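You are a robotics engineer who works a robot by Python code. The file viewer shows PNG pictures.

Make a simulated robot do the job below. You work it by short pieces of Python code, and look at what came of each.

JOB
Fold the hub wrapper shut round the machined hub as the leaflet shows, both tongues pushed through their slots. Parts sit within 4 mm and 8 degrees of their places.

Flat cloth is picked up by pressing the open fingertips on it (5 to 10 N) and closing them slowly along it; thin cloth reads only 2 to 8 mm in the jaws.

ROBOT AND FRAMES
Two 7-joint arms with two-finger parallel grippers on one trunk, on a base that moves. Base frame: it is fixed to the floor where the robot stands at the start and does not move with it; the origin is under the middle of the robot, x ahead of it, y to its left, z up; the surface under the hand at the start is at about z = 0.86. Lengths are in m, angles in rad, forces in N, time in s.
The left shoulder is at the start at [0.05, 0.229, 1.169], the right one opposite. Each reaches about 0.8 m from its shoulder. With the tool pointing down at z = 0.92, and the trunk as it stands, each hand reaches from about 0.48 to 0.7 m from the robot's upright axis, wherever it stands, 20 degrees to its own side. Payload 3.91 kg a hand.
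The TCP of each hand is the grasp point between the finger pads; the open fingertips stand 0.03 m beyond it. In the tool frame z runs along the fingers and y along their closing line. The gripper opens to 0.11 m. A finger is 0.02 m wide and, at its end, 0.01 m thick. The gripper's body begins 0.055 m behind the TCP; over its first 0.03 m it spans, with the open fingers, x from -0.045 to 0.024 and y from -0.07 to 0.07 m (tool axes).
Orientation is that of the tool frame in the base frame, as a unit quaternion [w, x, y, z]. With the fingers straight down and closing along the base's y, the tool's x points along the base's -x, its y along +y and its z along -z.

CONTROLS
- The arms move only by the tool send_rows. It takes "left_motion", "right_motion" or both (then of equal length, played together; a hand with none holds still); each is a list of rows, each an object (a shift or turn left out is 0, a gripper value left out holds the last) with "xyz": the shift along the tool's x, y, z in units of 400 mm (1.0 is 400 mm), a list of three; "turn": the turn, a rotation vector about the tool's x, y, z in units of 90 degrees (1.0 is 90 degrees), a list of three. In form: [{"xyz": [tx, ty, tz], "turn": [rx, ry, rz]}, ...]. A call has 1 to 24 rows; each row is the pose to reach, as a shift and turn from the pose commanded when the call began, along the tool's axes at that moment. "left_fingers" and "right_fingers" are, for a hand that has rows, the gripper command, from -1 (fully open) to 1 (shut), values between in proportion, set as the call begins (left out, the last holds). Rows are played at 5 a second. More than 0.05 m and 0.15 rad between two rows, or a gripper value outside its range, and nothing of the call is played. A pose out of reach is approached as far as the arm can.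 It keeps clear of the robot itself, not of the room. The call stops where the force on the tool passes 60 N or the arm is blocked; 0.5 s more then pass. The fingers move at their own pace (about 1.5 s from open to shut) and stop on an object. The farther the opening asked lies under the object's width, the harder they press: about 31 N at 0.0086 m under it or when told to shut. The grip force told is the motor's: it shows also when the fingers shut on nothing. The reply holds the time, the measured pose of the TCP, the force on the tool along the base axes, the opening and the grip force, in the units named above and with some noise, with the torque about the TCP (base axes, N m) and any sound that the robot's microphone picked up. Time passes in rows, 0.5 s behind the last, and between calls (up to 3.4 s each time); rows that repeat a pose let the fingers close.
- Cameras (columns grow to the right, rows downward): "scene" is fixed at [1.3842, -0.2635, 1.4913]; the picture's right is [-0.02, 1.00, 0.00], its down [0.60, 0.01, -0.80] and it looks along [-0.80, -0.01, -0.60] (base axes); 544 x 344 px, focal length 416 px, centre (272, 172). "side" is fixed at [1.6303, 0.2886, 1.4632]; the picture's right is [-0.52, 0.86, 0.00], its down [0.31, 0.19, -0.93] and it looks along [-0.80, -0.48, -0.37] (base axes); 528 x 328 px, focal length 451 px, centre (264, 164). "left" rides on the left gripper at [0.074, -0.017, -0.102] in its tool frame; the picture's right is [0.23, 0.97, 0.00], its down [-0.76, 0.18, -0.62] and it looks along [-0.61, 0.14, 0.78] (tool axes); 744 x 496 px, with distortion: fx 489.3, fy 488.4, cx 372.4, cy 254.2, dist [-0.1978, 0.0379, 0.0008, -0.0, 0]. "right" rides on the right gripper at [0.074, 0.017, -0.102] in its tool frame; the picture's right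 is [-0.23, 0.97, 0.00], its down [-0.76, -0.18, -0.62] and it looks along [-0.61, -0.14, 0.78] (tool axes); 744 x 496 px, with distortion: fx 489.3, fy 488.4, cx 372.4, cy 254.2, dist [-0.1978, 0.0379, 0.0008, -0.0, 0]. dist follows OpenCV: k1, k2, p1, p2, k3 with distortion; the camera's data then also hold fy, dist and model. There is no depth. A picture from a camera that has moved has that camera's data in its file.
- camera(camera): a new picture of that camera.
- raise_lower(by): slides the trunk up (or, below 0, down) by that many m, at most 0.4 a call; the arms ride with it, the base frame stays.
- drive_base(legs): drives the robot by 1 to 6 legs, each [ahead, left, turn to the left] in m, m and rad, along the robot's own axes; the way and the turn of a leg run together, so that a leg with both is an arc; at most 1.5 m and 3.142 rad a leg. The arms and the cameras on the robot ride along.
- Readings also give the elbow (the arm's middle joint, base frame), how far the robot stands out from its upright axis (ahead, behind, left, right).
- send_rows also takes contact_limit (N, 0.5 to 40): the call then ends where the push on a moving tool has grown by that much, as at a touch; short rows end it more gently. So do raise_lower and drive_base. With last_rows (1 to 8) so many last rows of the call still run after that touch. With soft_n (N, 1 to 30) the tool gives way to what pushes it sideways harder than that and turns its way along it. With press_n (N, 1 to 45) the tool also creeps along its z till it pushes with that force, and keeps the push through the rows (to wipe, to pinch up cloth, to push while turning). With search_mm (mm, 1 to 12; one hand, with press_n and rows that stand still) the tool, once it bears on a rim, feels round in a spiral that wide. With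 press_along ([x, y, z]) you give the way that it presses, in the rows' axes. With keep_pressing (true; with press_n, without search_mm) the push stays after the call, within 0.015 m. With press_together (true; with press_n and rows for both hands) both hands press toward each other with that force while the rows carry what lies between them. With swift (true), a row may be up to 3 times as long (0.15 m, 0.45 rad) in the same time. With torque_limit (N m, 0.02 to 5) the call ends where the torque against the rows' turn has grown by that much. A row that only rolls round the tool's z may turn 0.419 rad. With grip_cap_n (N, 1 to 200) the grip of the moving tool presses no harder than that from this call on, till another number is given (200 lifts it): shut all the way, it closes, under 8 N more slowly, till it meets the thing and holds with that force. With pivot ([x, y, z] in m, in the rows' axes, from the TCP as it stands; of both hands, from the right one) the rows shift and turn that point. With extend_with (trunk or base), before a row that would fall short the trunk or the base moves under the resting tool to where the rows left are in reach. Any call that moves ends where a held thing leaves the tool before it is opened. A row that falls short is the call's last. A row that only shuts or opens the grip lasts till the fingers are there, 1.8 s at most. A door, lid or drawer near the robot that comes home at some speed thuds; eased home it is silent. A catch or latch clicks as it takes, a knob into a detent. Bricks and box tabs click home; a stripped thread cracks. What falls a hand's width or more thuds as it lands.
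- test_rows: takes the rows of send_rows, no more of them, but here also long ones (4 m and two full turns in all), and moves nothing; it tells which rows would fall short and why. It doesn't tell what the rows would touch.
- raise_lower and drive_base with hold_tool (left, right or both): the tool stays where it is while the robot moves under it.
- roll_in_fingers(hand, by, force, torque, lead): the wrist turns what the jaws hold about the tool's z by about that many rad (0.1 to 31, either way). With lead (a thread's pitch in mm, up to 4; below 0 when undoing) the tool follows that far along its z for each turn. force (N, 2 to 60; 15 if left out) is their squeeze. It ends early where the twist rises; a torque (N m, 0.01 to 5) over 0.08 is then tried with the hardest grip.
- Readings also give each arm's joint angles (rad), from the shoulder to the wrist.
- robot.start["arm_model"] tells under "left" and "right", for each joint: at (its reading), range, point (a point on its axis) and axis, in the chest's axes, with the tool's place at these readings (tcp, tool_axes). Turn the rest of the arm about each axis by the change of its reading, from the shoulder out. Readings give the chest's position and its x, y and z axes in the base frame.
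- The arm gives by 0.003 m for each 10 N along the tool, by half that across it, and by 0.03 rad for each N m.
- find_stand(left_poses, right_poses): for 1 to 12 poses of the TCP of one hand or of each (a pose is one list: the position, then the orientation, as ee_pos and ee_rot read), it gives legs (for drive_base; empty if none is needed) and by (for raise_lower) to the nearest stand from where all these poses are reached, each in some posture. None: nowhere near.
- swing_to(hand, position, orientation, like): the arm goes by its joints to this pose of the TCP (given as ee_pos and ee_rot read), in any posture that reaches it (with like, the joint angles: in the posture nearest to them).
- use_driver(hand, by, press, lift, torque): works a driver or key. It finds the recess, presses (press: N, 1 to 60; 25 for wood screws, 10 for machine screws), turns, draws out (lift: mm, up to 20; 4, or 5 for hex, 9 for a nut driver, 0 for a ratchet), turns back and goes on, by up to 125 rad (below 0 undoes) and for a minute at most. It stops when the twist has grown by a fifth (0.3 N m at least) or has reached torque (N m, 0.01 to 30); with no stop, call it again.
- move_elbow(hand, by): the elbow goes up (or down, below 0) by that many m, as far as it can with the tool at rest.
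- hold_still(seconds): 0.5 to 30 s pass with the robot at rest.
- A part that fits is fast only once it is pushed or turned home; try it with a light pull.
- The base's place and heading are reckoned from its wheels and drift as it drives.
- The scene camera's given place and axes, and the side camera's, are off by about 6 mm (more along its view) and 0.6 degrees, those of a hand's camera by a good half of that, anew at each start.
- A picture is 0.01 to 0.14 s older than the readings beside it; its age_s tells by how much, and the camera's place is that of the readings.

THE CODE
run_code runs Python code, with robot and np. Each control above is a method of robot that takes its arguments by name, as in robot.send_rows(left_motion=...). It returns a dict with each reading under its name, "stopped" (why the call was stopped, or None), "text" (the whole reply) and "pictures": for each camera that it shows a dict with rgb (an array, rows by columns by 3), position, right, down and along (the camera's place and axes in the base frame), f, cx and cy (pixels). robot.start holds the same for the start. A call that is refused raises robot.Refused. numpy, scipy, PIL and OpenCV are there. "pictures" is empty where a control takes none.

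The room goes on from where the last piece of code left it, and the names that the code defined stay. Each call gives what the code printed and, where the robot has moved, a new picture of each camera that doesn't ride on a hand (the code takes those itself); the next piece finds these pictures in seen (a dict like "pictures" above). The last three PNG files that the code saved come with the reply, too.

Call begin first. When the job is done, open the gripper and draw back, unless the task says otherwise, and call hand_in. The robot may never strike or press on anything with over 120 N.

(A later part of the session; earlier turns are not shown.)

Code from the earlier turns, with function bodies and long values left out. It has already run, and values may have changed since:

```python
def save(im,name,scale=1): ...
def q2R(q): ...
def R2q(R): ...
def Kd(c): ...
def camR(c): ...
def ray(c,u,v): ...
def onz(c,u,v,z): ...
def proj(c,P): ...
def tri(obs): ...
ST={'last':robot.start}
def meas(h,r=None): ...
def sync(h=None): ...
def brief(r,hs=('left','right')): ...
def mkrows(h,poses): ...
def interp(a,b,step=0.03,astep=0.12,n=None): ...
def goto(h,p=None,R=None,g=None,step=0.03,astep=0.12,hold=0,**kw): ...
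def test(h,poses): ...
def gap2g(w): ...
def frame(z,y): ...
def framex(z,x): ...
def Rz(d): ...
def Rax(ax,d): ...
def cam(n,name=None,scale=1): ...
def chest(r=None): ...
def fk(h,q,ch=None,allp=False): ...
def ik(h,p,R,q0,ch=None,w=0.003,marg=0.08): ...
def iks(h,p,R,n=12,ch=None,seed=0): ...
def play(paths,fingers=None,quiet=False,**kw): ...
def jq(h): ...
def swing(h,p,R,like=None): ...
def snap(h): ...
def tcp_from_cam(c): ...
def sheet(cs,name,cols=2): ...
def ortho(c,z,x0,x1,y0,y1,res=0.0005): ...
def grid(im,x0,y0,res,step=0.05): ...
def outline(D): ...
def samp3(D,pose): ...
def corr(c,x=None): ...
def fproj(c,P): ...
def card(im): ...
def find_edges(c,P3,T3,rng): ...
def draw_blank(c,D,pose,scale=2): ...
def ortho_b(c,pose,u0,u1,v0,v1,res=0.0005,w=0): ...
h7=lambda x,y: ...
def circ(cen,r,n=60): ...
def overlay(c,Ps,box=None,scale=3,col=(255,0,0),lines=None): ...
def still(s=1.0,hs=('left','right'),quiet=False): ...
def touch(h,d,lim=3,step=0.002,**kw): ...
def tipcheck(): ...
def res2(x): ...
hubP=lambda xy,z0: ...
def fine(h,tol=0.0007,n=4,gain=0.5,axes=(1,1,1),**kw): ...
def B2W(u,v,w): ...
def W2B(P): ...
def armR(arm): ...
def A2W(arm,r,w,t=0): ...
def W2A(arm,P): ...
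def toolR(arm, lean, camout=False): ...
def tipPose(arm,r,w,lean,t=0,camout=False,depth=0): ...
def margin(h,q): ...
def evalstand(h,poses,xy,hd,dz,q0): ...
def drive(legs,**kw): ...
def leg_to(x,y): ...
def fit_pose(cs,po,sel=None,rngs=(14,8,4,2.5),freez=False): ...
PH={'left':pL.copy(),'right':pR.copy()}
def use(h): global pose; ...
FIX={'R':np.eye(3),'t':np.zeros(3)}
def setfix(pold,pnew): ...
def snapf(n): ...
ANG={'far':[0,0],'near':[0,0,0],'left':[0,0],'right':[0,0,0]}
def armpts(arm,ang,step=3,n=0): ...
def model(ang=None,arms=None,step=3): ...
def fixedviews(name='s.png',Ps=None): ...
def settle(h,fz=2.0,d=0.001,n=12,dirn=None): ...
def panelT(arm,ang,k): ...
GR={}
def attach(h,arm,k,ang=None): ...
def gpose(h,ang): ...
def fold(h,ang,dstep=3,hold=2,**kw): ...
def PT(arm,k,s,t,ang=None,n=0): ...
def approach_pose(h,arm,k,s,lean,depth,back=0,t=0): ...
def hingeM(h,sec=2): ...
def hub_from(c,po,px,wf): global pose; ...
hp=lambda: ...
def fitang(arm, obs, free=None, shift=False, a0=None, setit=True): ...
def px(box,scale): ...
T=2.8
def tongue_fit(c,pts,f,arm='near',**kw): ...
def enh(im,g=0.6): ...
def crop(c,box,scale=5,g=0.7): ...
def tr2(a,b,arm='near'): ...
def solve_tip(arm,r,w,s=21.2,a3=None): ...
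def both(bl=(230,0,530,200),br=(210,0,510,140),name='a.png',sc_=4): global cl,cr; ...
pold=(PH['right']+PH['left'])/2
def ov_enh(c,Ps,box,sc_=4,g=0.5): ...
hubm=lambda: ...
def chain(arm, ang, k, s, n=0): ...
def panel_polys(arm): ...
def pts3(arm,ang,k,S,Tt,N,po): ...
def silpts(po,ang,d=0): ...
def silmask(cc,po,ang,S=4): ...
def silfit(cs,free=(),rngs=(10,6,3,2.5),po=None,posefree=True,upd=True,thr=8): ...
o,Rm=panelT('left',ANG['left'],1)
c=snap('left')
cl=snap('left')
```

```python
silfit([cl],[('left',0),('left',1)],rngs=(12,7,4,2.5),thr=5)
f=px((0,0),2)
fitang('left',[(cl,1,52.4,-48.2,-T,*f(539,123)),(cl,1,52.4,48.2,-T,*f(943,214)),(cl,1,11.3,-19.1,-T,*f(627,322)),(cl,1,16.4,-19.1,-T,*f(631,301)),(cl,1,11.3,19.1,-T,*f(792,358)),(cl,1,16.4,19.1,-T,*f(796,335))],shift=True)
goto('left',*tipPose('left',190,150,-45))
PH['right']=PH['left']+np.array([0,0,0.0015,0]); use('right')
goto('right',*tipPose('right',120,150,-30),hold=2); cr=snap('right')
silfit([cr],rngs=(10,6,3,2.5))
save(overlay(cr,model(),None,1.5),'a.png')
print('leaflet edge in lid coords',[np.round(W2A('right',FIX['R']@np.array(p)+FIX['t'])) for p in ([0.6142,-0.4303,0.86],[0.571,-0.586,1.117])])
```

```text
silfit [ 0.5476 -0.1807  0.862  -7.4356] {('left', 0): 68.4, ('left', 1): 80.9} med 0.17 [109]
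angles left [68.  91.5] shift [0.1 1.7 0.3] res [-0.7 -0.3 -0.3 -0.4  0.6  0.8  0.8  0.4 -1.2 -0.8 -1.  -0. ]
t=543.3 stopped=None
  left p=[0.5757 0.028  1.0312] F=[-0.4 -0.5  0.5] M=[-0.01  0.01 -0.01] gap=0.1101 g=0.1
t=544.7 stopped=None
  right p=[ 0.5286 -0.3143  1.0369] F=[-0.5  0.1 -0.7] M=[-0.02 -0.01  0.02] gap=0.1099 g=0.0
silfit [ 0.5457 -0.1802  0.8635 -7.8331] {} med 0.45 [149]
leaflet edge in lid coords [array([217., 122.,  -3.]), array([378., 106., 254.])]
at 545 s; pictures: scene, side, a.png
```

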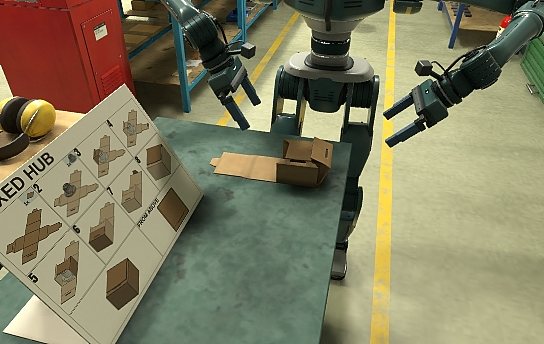

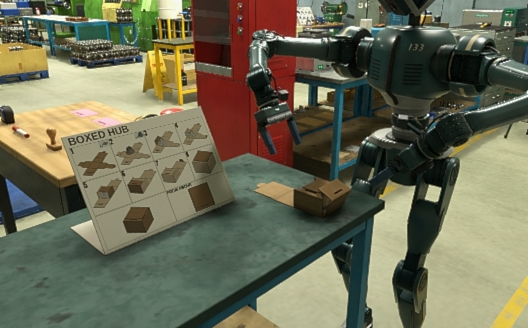

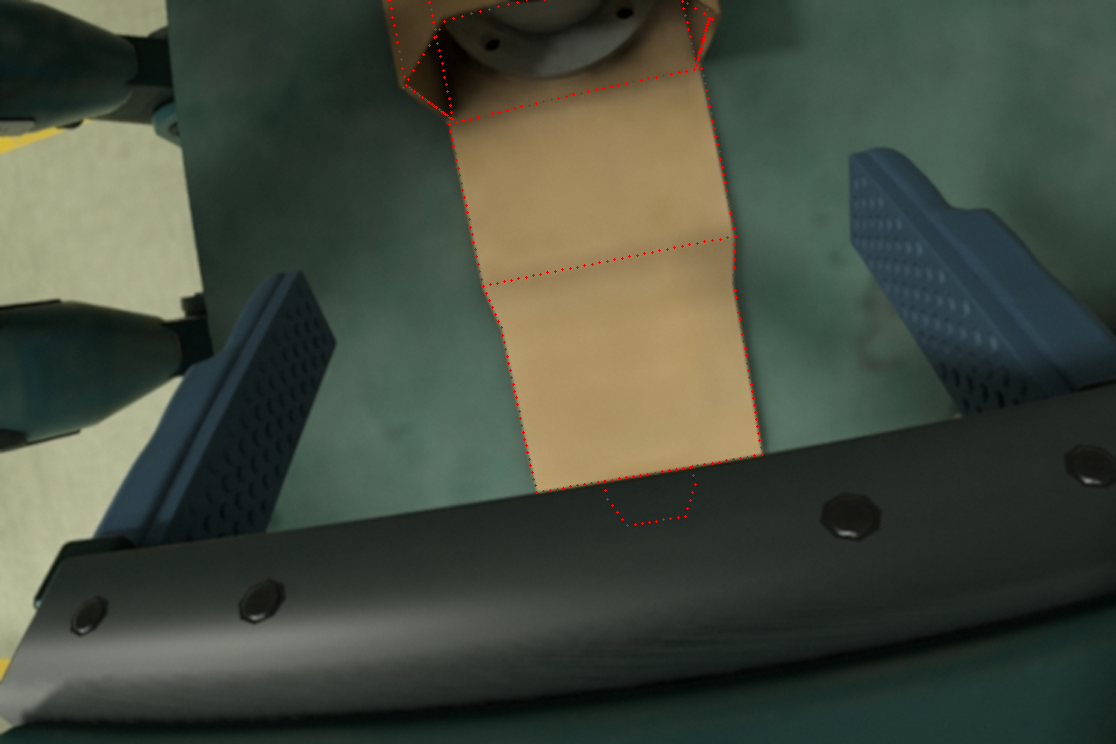

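```python
goto('right',*tipPose('right',185,60,0,t=1.0))
goto('right',*tipPose('right',185,2.5,0,t=1.0),step=0.012,hold=2); fine('right')
settle('right',1.5)
goto('right',g=gap2g(0.08),hold=8,grip_cap_n=14)
c=snap('right'); save(overlay(c,model(),None,1.5),'a.png')
attach('right','right',1)
for a in ([8,0,0],[25,0,0],[40,0,0],[53,0,0]):
    r=fold('right',a,dstep=2.5,hold=2)
    if r.get('bad') or np.linalg.norm(r['right_force'])>7: break
c=snap('right'); save(overlay(c,model(),None,1.5),'b.png'); print(jq('right'))
```

```text
t=546.1 stopped=None
  right p=[ 0.5209 -0.364   0.9534] F=[ 0.1 -0.2  0. ] M=[0.04 0.   0.01] gap=0.1099 g=0.0
t=547.5 stopped=None
  right p=[ 0.5207 -0.3651  0.894 ] F=[-0.4  0.1 -0.4] M=[0.   0.   0.02] gap=0.1099 g=0.0
  fine right [ 0.5214 -0.364   0.8934] err mm [-0.1 -0.4 -1.6] ang [ 0.09  0.08 -0.36]
    [0.5214, -0.364, 0.8935] [ 1.4 -0.8 -0.2] [0.01, 0.0, -0.01]
    [0.5207, -0.3624, 0.8931] [ 0.7 -0.3  0.1] [0.02, -0.01, 0.01]
    [0.5207, -0.3639, 0.893] [-0.1 -0.3 -0.3] [-0.01, -0.01, 0.01]
    [0.5222, -0.3638, 0.8907] [0.3 0.  0.4] [-0.01, 0.01, 0.0]
    [0.5221, -0.3632, 0.8911] [-0.1 -0.8  0. ] [-0.01, 0.0, -0.01]
    [0.5222, -0.3631, 0.891] [-0.4 -0.8  2.3] [-0.06, 0.0, -0.06]
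t=558.1 stopped=None
  right p=[ 0.522  -0.3629  0.891 ] F=[-0.8 -0.3  3.1] M=[-0.01  0.05 -0.02] gap=0.0941 g=11.6
  attach: tip in panel frame (mm) [63.7  1.4 -2.5]
t=559.4 stopped=None
  right p=[ 0.5222 -0.3584  0.9071] F=[ 0.2  0.5 -0.7] M=[-0.03  0.02 -0.01] gap=0.0940 g=15.5
t=561.3 stopped=None
  right p=[ 0.5253 -0.3392  0.9423] F=[-0.1 -0.3 -2. ] M=[-0.12  0.02  0.05] gap=0.0940 g=15.3
t=563.0 stopped=None
  right p=[ 0.5295 -0.3145  0.9672] F=[-0.6 -0.9 -2.1] M=[-0.15 -0.13  0.06] gap=0.0940 g=15.6
t=564.7 stopped=None
  right p=[ 0.5316 -0.289   0.9825] F=[ 0.2 -1.4 -0.5] M=[-0.15 -0.04  0.01] gap=0.0940 g=15.3
[ 1.681 -0.129 -2.281  1.122 -1.545  1.813 -0.461]
at 565 s; pictures: scene, side, a.png, b.png
```

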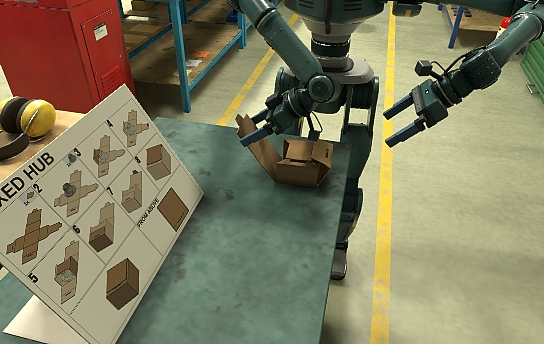

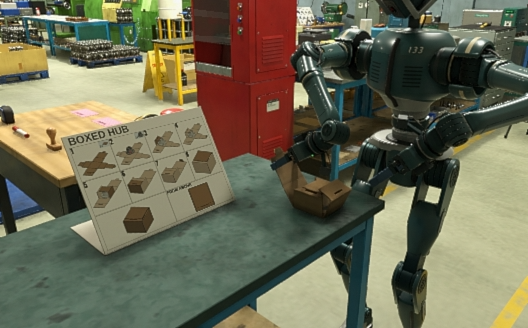

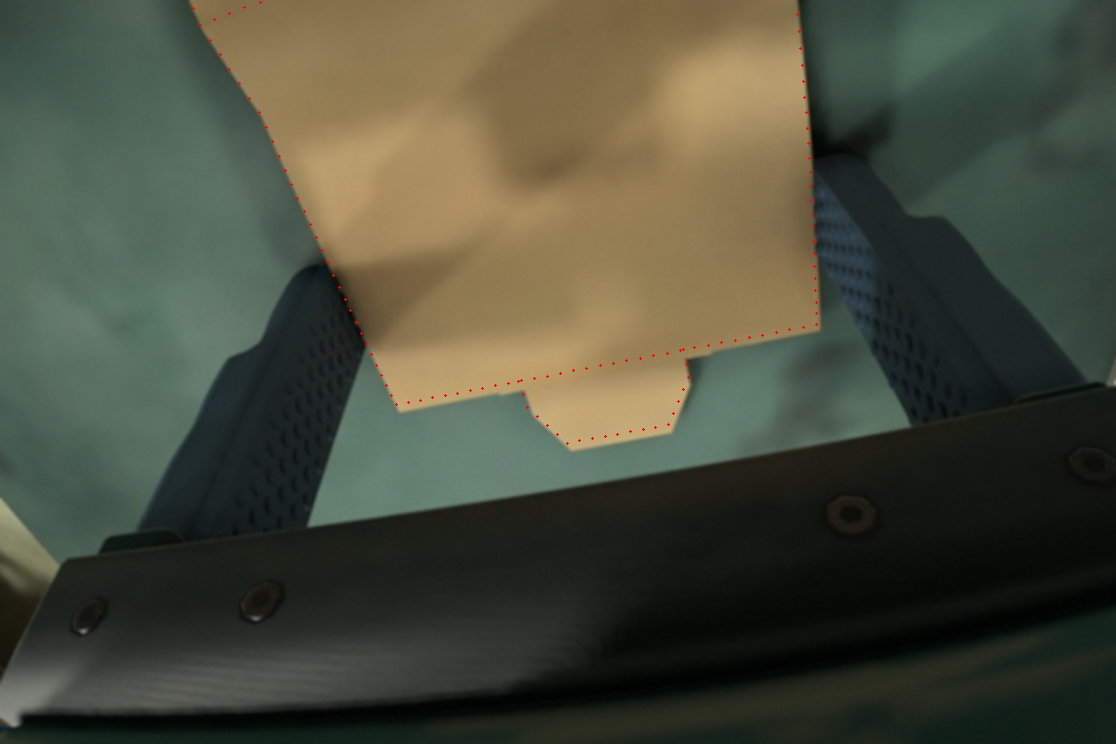

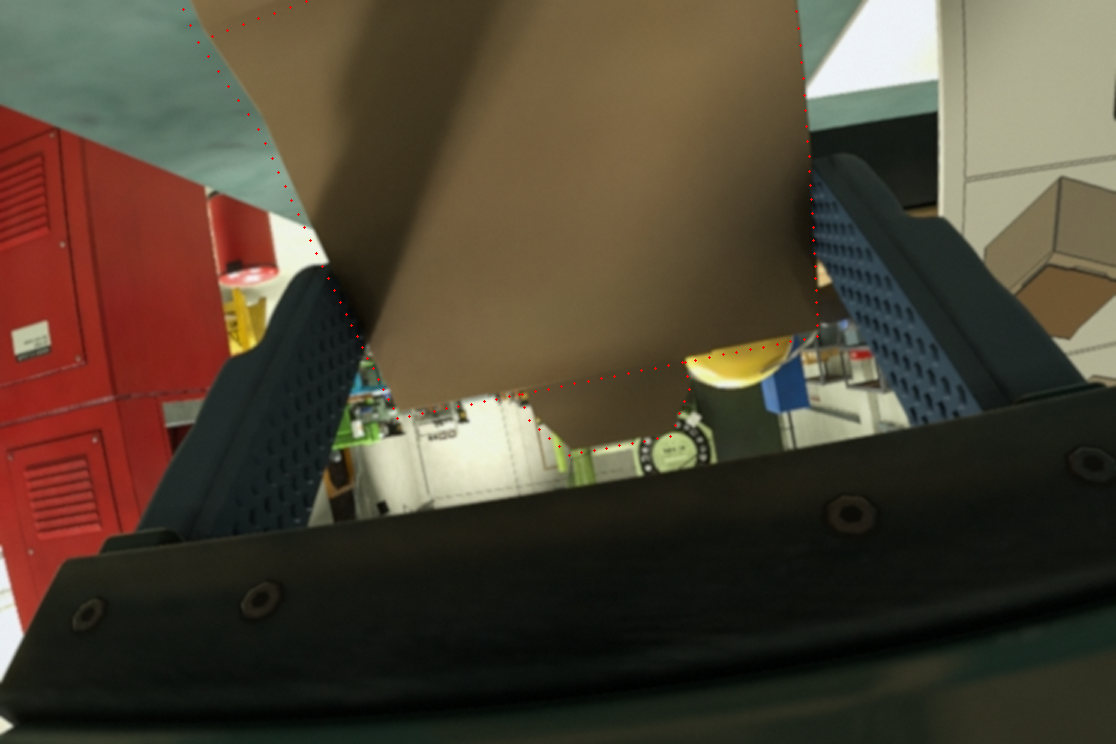

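```python
fold('right',[28,0,0],dstep=2.5)
goto('right',g=-1,hold=5); still(1,quiet=True)
ANG['right']=[24,0,0]; use('right')
goto('right',*tipPose('right',175,110,10),step=0.015)
goto('right',*tipPose('right',215,115,-45),hold=2); cr=snap('right')
silfit([cr],[('right',0),('right',1)],rngs=(14,8,4,2.5))
save(overlay(cr,model(),None,1.5),'a.png'); print(jq('right'),ST['last']['right_elbow'])
```

```text
t=567.7 stopped=None
  right p=[ 0.5258 -0.3349  0.9479] F=[-0.3  0.8  0. ] M=[ 0.07 -0.03 -0.05] gap=0.0940 g=14.8
t=569.5 stopped=None
  right p=[ 0.5262 -0.3367  0.9477] F=[-0.3  0.1  0.6] M=[-0.02  0.    0.02] gap=0.1102 g=0.1
t=571.8 stopped=None
  right p=[ 0.5231 -0.3496  1.0006] F=[-0.5 -0.9  0.2] M=[0.04 0.02 0.  ] gap=0.1102 g=0.0
t=574.4 stopped=None
  right p=[ 0.5127 -0.4143  0.9968] F=[ 0.3 -0.3 -0.3] M=[0.02 0.   0.  ] gap=0.1102 g=0.0
silfit [ 0.5455 -0.1787  0.8635 -7.5921] {('right', 0): 25.8, ('right', 1): 1.5} med 0.16 [106]
[ 1.435  0.967 -1.689  1.382 -0.792  1.136 -1.484] [0.2088, -0.5961, 1.2046]
at 574 s; pictures: scene, side, a.png
```

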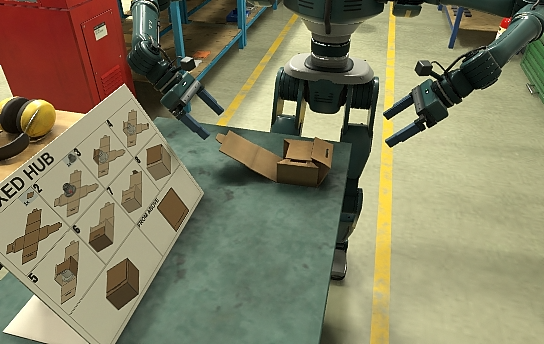

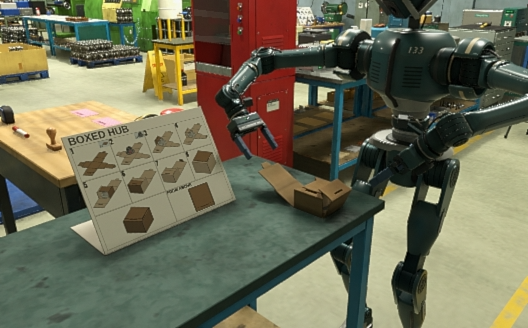

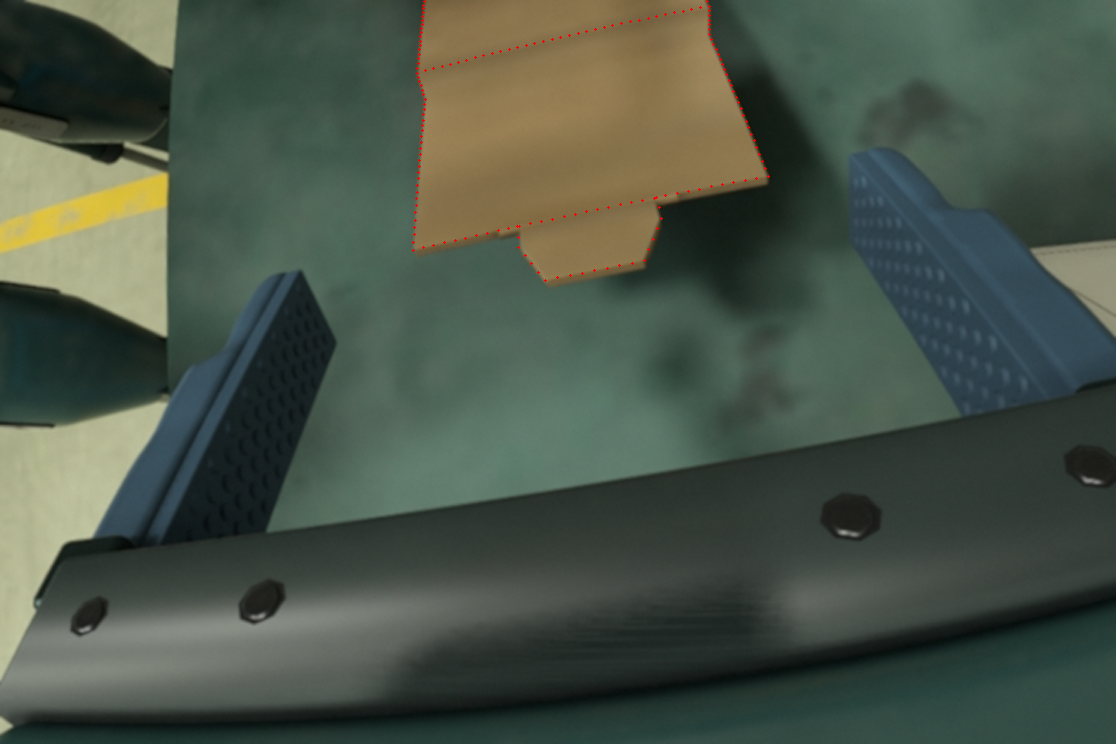

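```python
def along_pose(h,arm,k,s,n,t=0,extra=0):
    use(h); r,w=chain(arm,ANG[arm],k,s,n); return tipPose(arm,r,w,sum(ANG[arm][:k+1])-90+extra,t=t)
goto('right',*along_pose('right','right',2,28,-5.5,t=1.0),g=gap2g(0.05),step=0.012,hold=3,grip_cap_n=200); fine('right')
c=snap('right'); silfit([c],[('right',0)],rngs=(6,3,2.5))
goto('right',*along_pose('right','right',2,8,-5.5,t=1.0),step=0.006,hold=2); fine('right')
c=snap('right'); save(overlay(c,model(),(220,40,560,280),4),'a.png')
```

```text
t=575.9 stopped=None
  right p=[ 0.5129 -0.4248  0.9547] F=[0.6 0.3 0.9] M=[0.   0.   0.01] gap=0.0499 g=0.1
  fine right [ 0.5142 -0.4239  0.9558] err mm [ 0.4  0.5 -0.7] ang [-0.06 -0.03  0.17]
silfit [ 0.5456 -0.1785  0.8635 -7.5885] {('right', 0): 26.3} med 0.39 [131]
t=579.4 stopped=None
  right p=[ 0.5146 -0.406   0.9498] F=[-0.1 -0.3  0.8] M=[-0.03 -0.02  0.01] gap=0.0499 g=0.1
  fine right [ 0.5167 -0.4052  0.9496] err mm [0.3 0.7 0.8] ang [-0.14 -0.24  0.15]
at 581 s; pictures: scene, side, a.png
```

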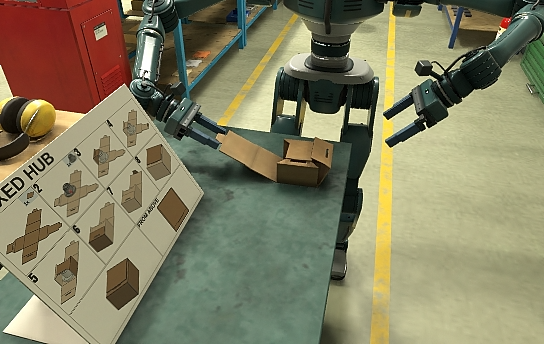

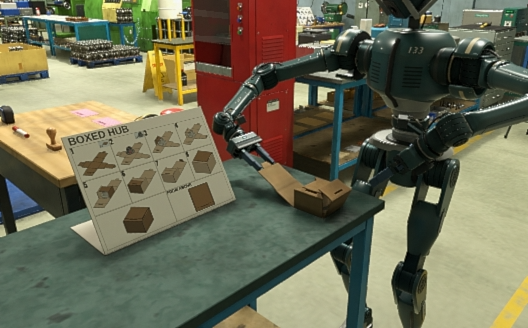

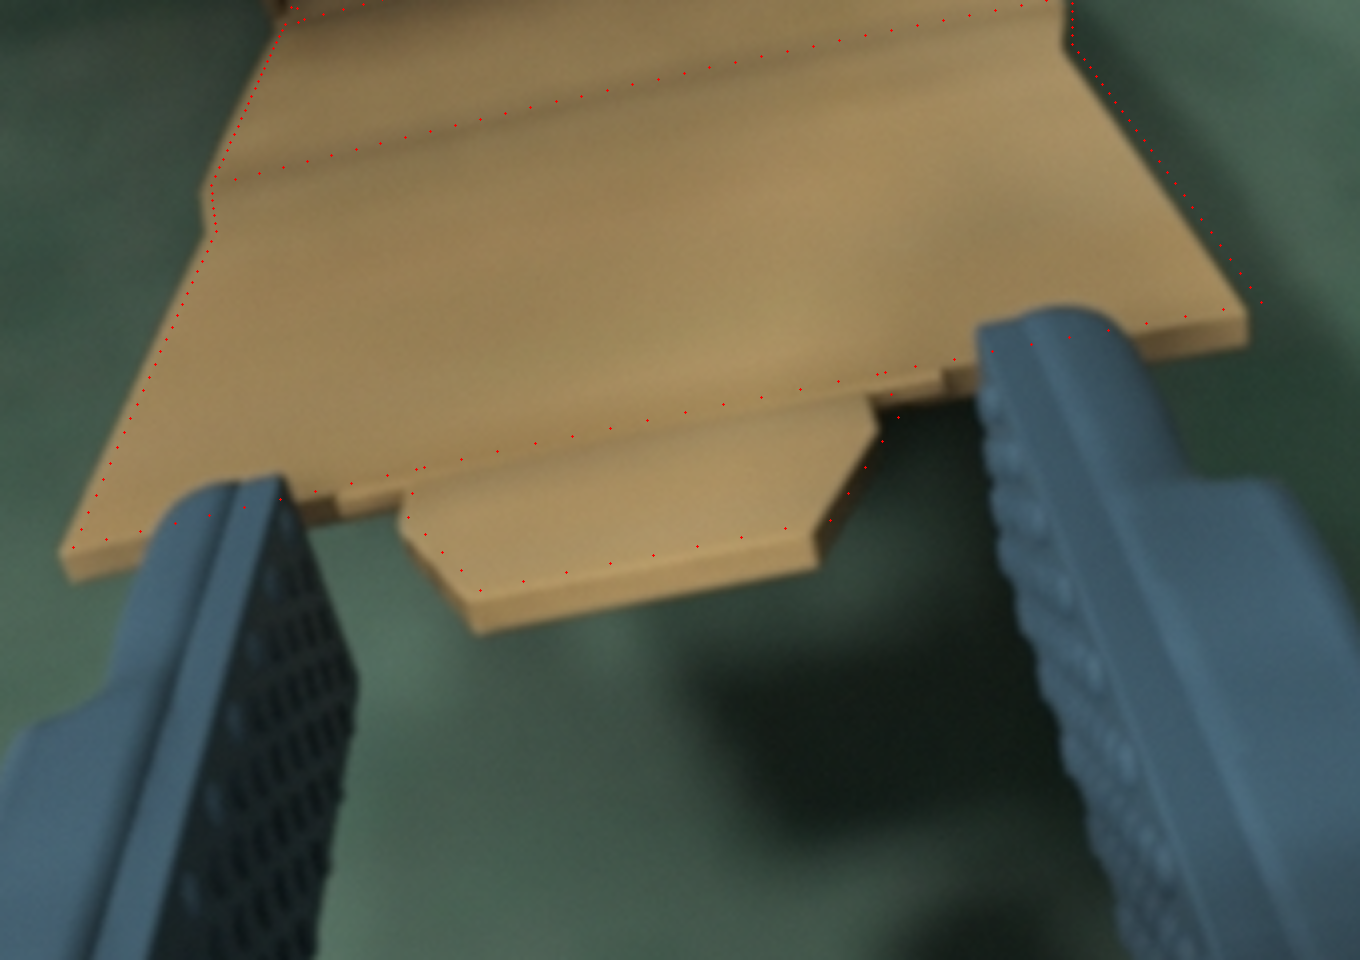

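```python
goto('right',*along_pose('right','right',2,4.2,-7.0,t=0.5),step=0.006,hold=2); fine('right',tol=0.0006)
goto('right',g=1,hold=8,grip_cap_n=30)
c=snap('right'); ims=[overlay(c,model(),(280,80,500,230),4)]
attach('right','right',2)
for a in ([24,2,25],[18,3,60],[12,3,95]):
    r=fold('right',a,dstep=3,hold=2)
    if r.get('bad') or np.linalg.norm(r['right_force'])>7: break
c=snap('right'); ims.append(overlay(c,model(),(280,80,500,230),4)); save(np.vstack(ims),'a.png')
```

```text
t=582.1 stopped=None
  right p=[ 0.5155 -0.4023  0.9454] F=[ 0.4 -0.5  0.8] M=[ 0.03  0.02 -0.01] gap=0.0499 g=0.1
  fine right [ 0.5155 -0.403   0.9457] err mm [-0.7  0.1 -0. ] ang [-0.17 -0.14  0.31]
t=586.7 stopped=None
  right p=[ 0.5156 -0.4031  0.9457] F=[ 0.  -0.2  0.4] M=[ 0.   -0.01  0.01] gap=0.0348 g=31.3
  attach: tip in panel frame (mm) [ 4.2 -0.2 -7.1]
t=589.0 stopped=None
  right p=[ 0.5173 -0.3981  0.9528] F=[-0.7  2.3 -0.2] M=[0.07 0.   0.  ] gap=0.0348 g=31.1
t=592.2 stopped=None
  right p=[ 0.5173 -0.3911  0.9492] F=[-1.  -0.1  0.6] M=[0.07 0.   0.04] gap=0.0348 g=31.4
t=595.1 stopped=None
  right p=[ 0.5196 -0.3785  0.9341] F=[-0.7 -2.8  1.3] M=[-0.06  0.01 -0.01] gap=0.0348 g=30.5
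at 595 s; pictures: scene, side, a.png
```

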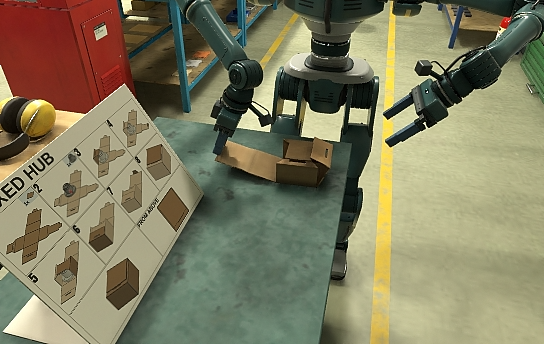

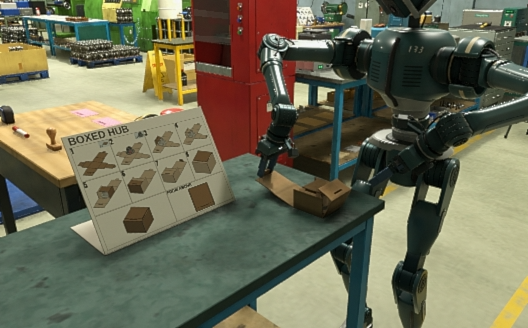

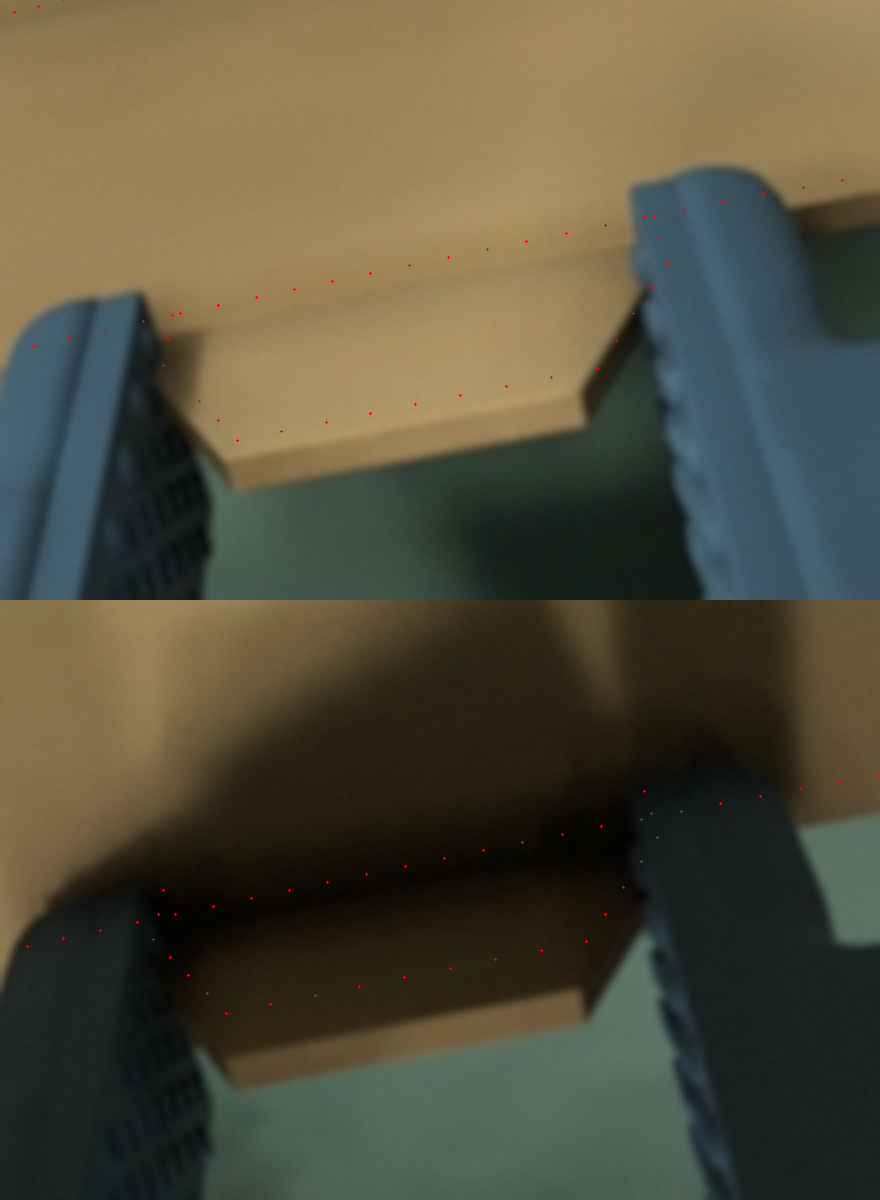

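```python
for a in ([9,3,110],[7,3,121]):
    r=fold('right',a,dstep=3,hold=2)
    if r.get('bad') or np.linalg.norm(r['right_force'])>7: break
still(2,['right'])
c=snap('right'); ims=[overlay(c,model(),(280,80,500,230),4)]
fold('right',[22,1.5,93],dstep=3)
goto('right',g=gap2g(0.055),hold=5); still(1,quiet=True)
ANG['right']=[24,1.5,92]
goto('right',*along_pose('right','right',2,30,-8,extra=-10),step=0.008)
goto('right',*tipPose('right',200,118,-10),step=0.012,g=-1,hold=4)
cr=snap('right'); silfit([cr],[('right',0)],rngs=(12,6,3))
ims.append(overlay(cr,model(),(280,20,500,170),4)); save(np.vstack(ims),'a.png'); fixedviews('s.png');
```

```text
t=596.6 stopped=None
  right p=[ 0.5196 -0.3726  0.926 ] F=[-1.8 -2.1  1.5] M=[ 0.08 -0.05  0.03] gap=0.0348 g=31.5
t=598.0 stopped=None
  right p=[ 0.5203 -0.3694  0.9164] F=[-1.1 -3.2  2.3] M=[ 0.07 -0.14  0.09] gap=0.0346 g=30.6
t=600.0 stopped=None
  right p=[ 0.5203 -0.3694  0.9165] F=[-1.4 -2.7  2.1] M=[ 0.03 -0.11  0.07] gap=0.0345 g=30.9
t=602.4 stopped=None
  right p=[ 0.5212 -0.3657  0.9569] F=[-0.2 -2.1 -0.3] M=[-0.07 -0.13 -0.04] gap=0.0345 g=30.9
t=604.2 stopped=None
  right p=[ 0.5211 -0.3653  0.9568] F=[-0.9 -0.3  0.3] M=[0.   0.01 0.01] gap=0.0545 g=0.0
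t=606.5 stopped=None
  right p=[ 0.5241 -0.3559  0.9877] F=[-0.3  0.   0.8] M=[-0.03  0.02 -0.02] gap=0.0545 g=0.0
t=608.1 stopped=None
  right p=[ 0.5185 -0.3819  1.0102] F=[ 0.3 -1.2  0.8] M=[-0.03 -0.06  0.  ] gap=0.1102 g=0.1
silfit [ 0.545  -0.1785  0.8635 -7.9119] {('right', 0): 13.1} med 0.45 [84]
at 608 s; pictures: scene, side, a.png, s.png
```

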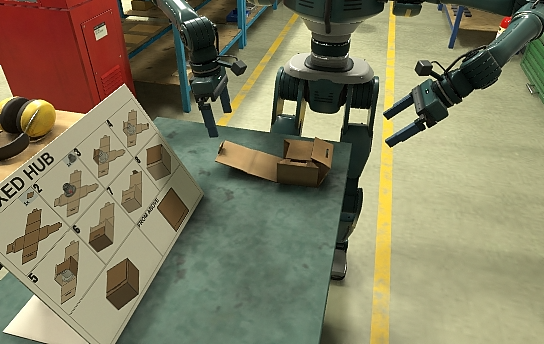

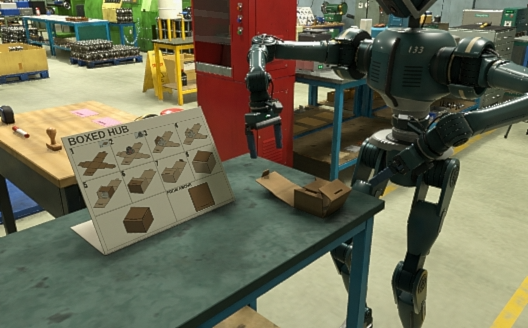

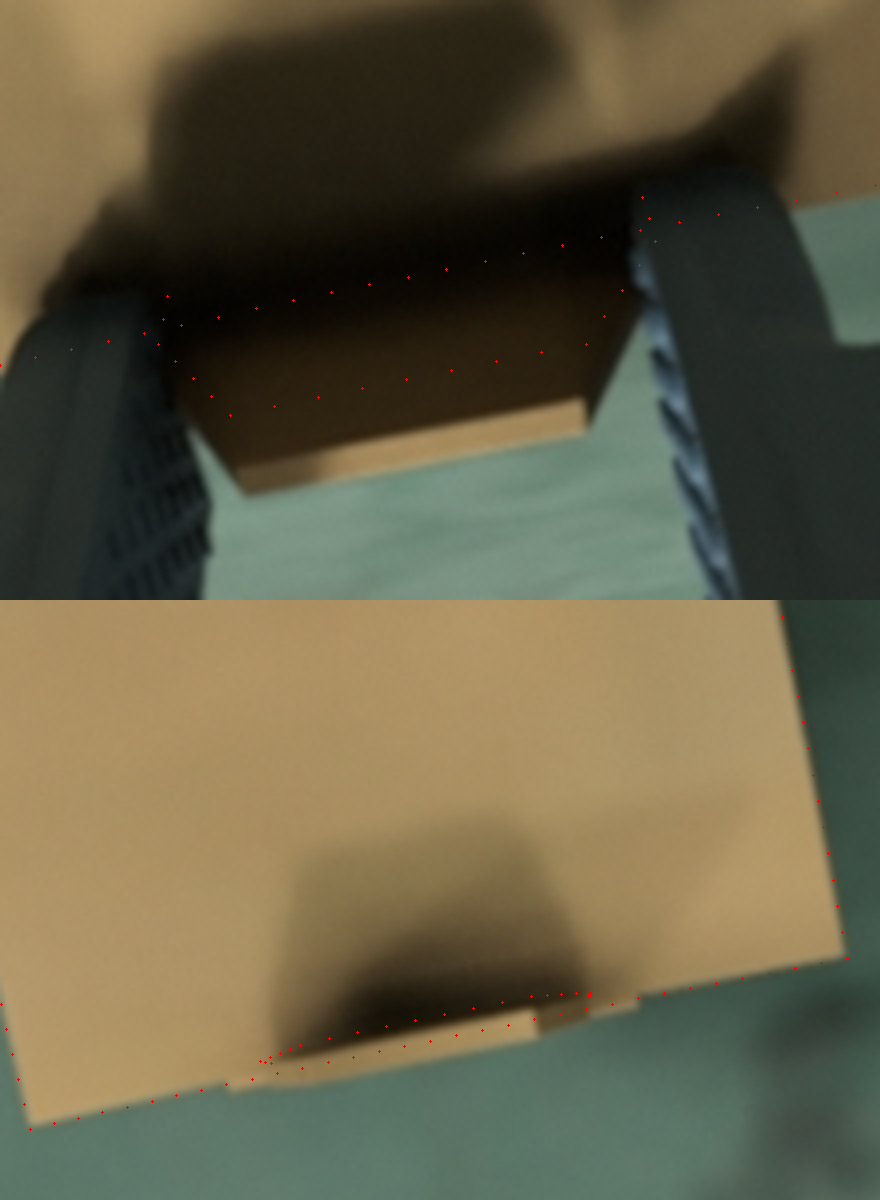

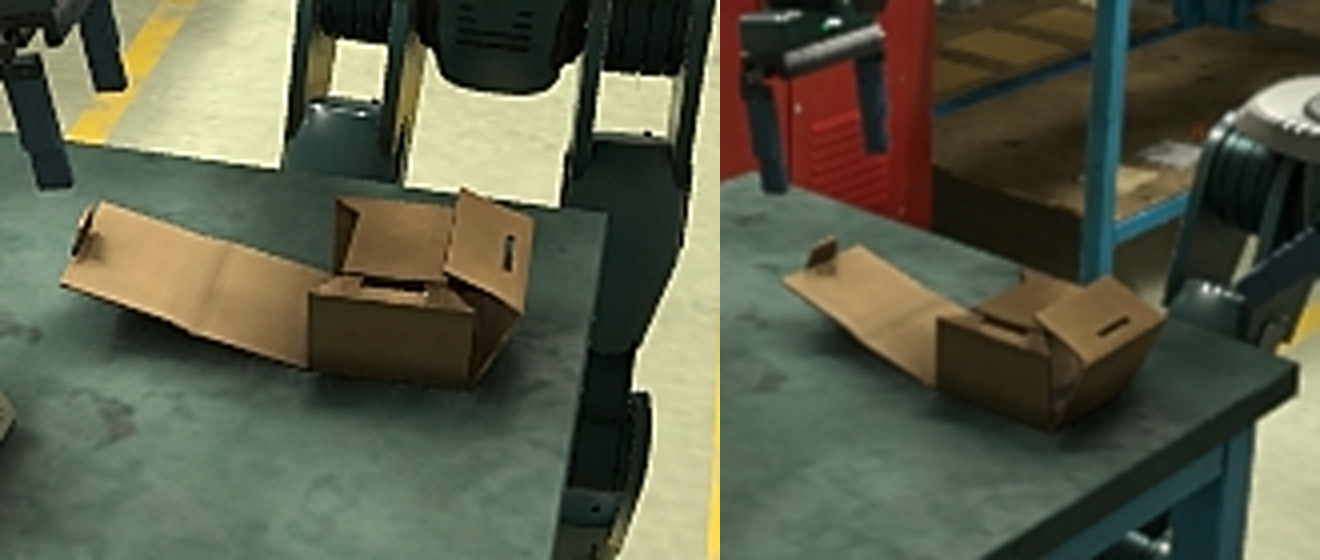

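```python
goto('right',*tipPose('right',222,72,-68),hold=2)
cr=snap('right'); silfit([cr],[('right',0),('right',1)],rngs=(8,4,2.5))
save(overlay(cr,np.vstack([model(),armpts('right',ANG['right'],n=-T)[-40:]]),(200,0,560,240),4),'a.png'); print(jq('right'))
```

```text
t=610.5 stopped=None
  right p=[ 0.5109 -0.4255  0.9462] F=[-0.3  0.4  0. ] M=[ 0.02 -0.02  0.  ] gap=0.1102 g=0.1
silfit [ 0.5459 -0.1787  0.8635 -7.7511] {('right', 0): 13.5, ('right', 1): 1.3} med 0.11 [141]
[ 1.052  0.874 -1.417  1.045 -0.478  1.312 -1.885]
at 610 s; pictures: scene, side, a.png
```

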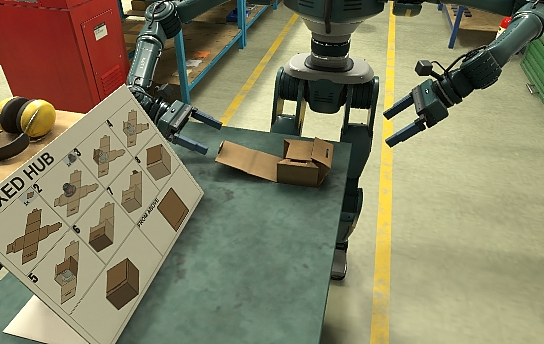

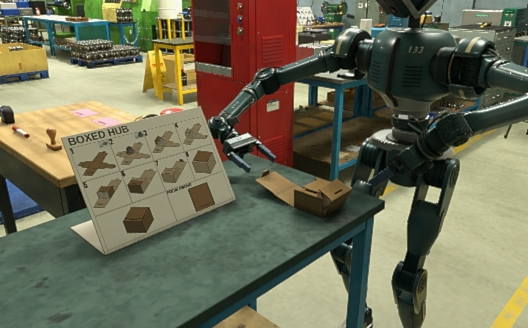

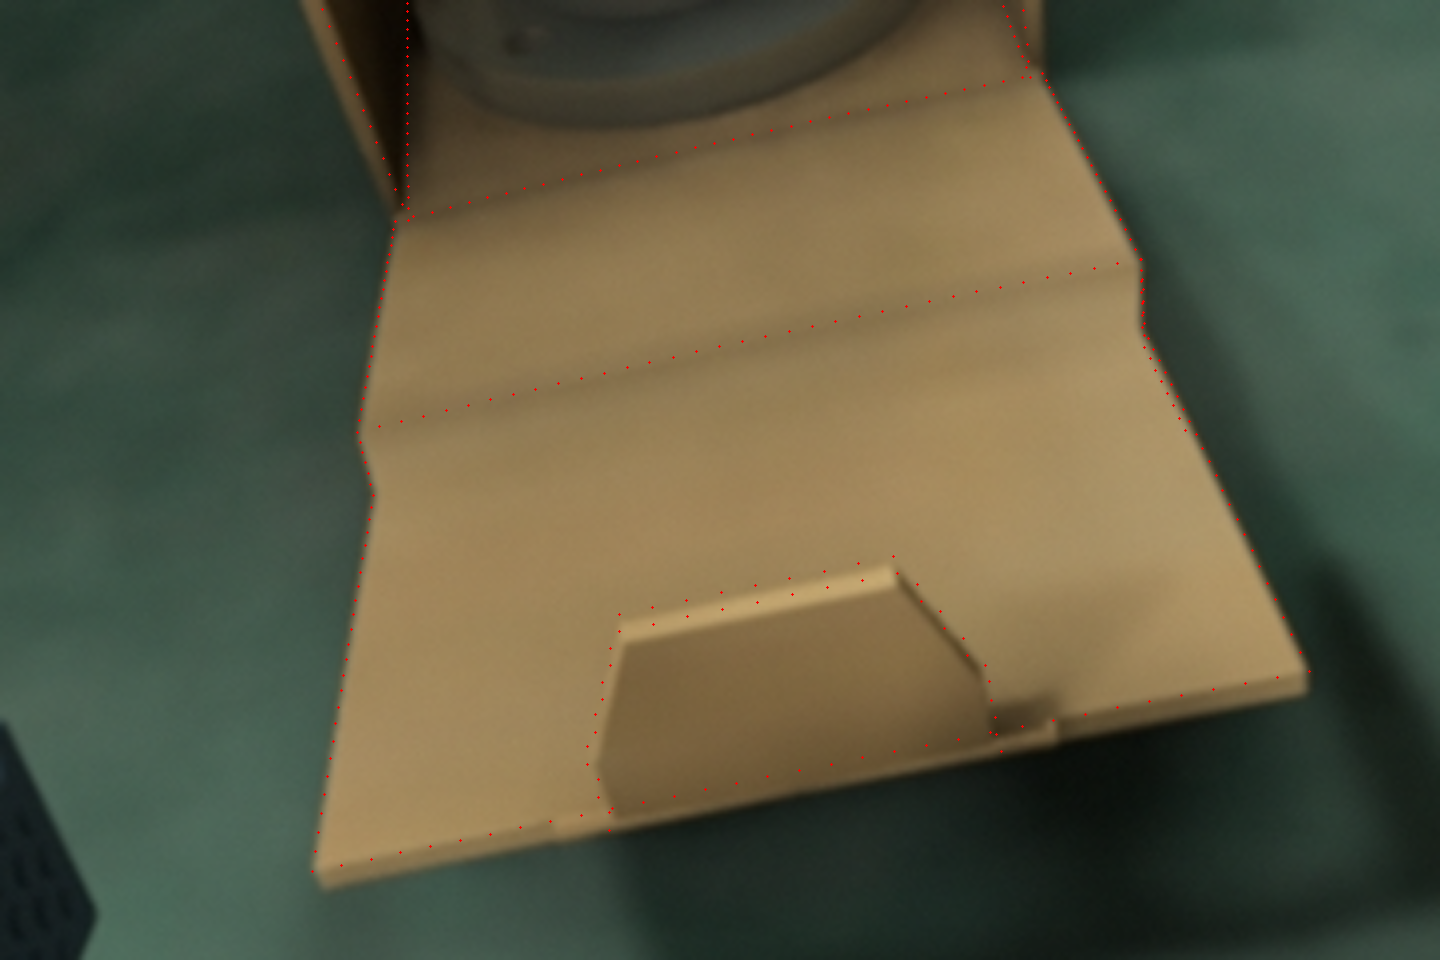

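```python
ANG['right'][2]=89
goto('right',*approach_pose('right','right',1,70,-68,9,t=1.0),step=0.008,hold=2); fine('right')
goto('right',g=gap2g(0.08),hold=8,grip_cap_n=20)
attach('right','right',1)
c=snap('right'); save(overlay(c,model(),None,1.5),'a.png')
for a in ([12,30,89],[9,60,89],[6,90,89],[4,108,89]):
    r=fold('right',a,dstep=3,hold=2)
    if r.get('bad') or np.linalg.norm(r['right_force'])>7: break
c=snap('right'); save(overlay(c,model(),None,1.5),'b.png'); fixedviews('s.png');
```

```text
t=612.6 stopped=None
  right p=[ 0.5194 -0.3826  0.9054] F=[ 0.   0.3 -0.6] M=[ 0.01 -0.05  0.  ] gap=0.1102 g=0.0
  fine right [ 0.5194 -0.3826  0.9054] err mm [ 0.3 -0.1  0.3] ang [ 0.09 -0.14 -0.46]
t=615.4 stopped=None
  right p=[ 0.5195 -0.3823  0.9053] F=[-0.1  0.4 -0.5] M=[0.   0.01 0.03] gap=0.0942 g=18.1
  attach: tip in panel frame (mm) [60.9  1.2 -0.8]
t=618.0 stopped=None
  right p=[ 0.5222 -0.3623  0.9401] F=[ 0.  -2.6  2.4] M=[ 0.15 -0.06  0.07] gap=0.0940 g=17.5
t=620.5 stopped=None
  right p=[ 0.5271 -0.3281  0.9595] F=[-0.1 -2.5  2.1] M=[-0.02 -0.06  0.07] gap=0.0940 g=17.8
t=623.0 stopped=None
  right p=[ 0.5335 -0.2858  0.9606] F=[-1.5 -2.4  1.5] M=[-0.21 -0.14  0.03] gap=0.0940 g=17.8
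t=624.8 stopped=None
  right p=[ 0.5386 -0.2628  0.9502] F=[ 0.8 -3.2  1.9] M=[-0.23 -0.19  0.05] gap=0.0940 g=18.0
at 625 s; pictures: scene, side, a.png, b.png, s.png
```

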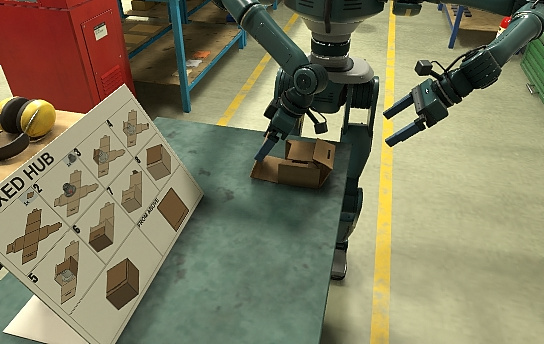

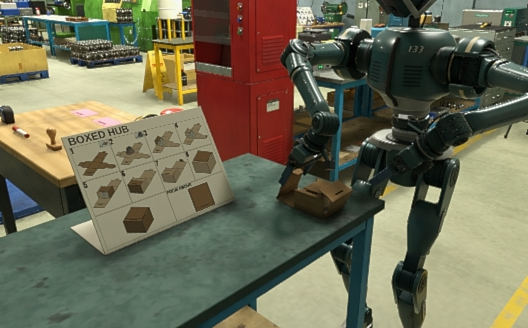

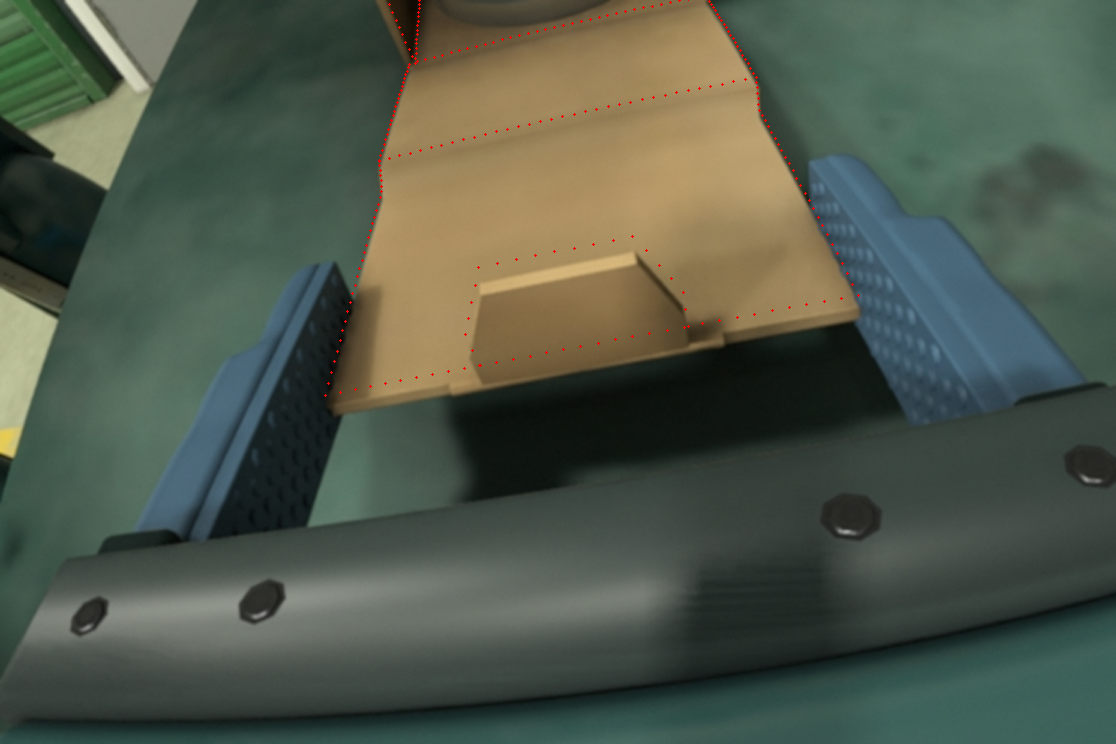

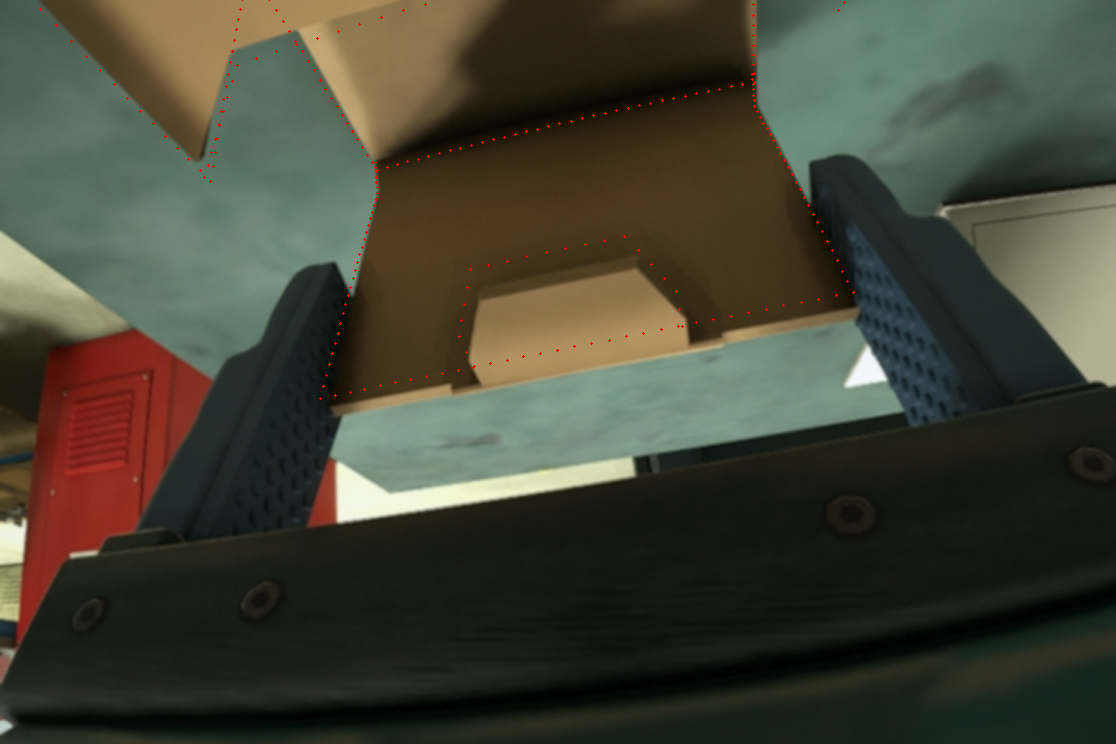

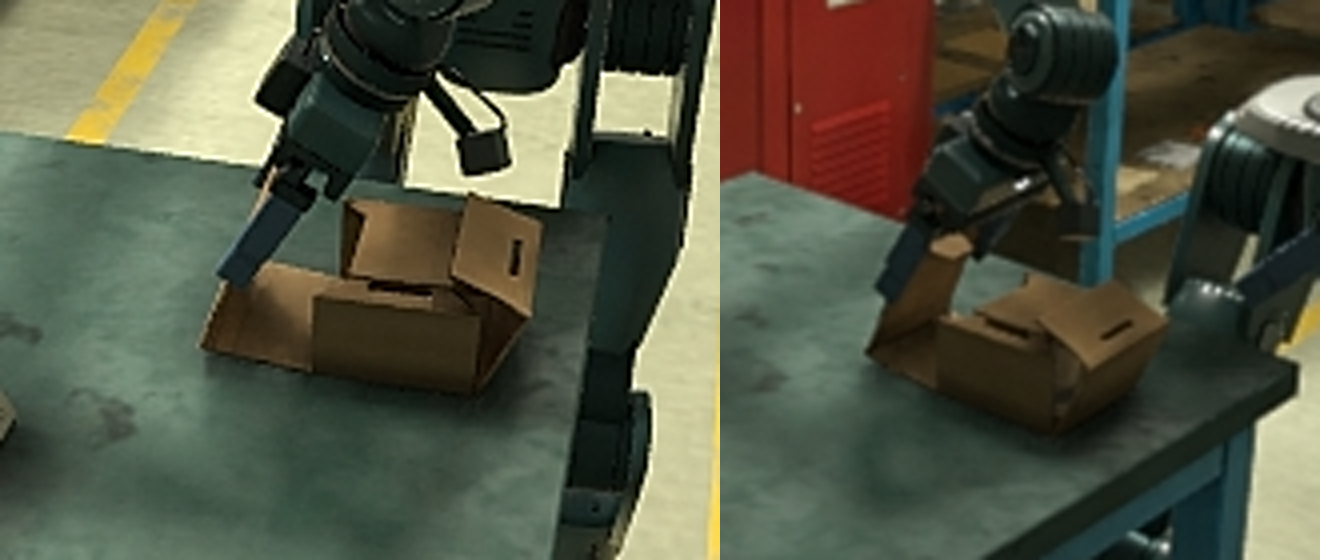

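```python
cr=snap('right'); cl=snap('left'); use('right')
save(overlay(cr,model(),None,2),'a.png'); save(overlay(cl,None,None,2),'b.png'); fixedviews('s.png')
```

```text
at 625 s; pictures: a.png, b.png, s.png
```

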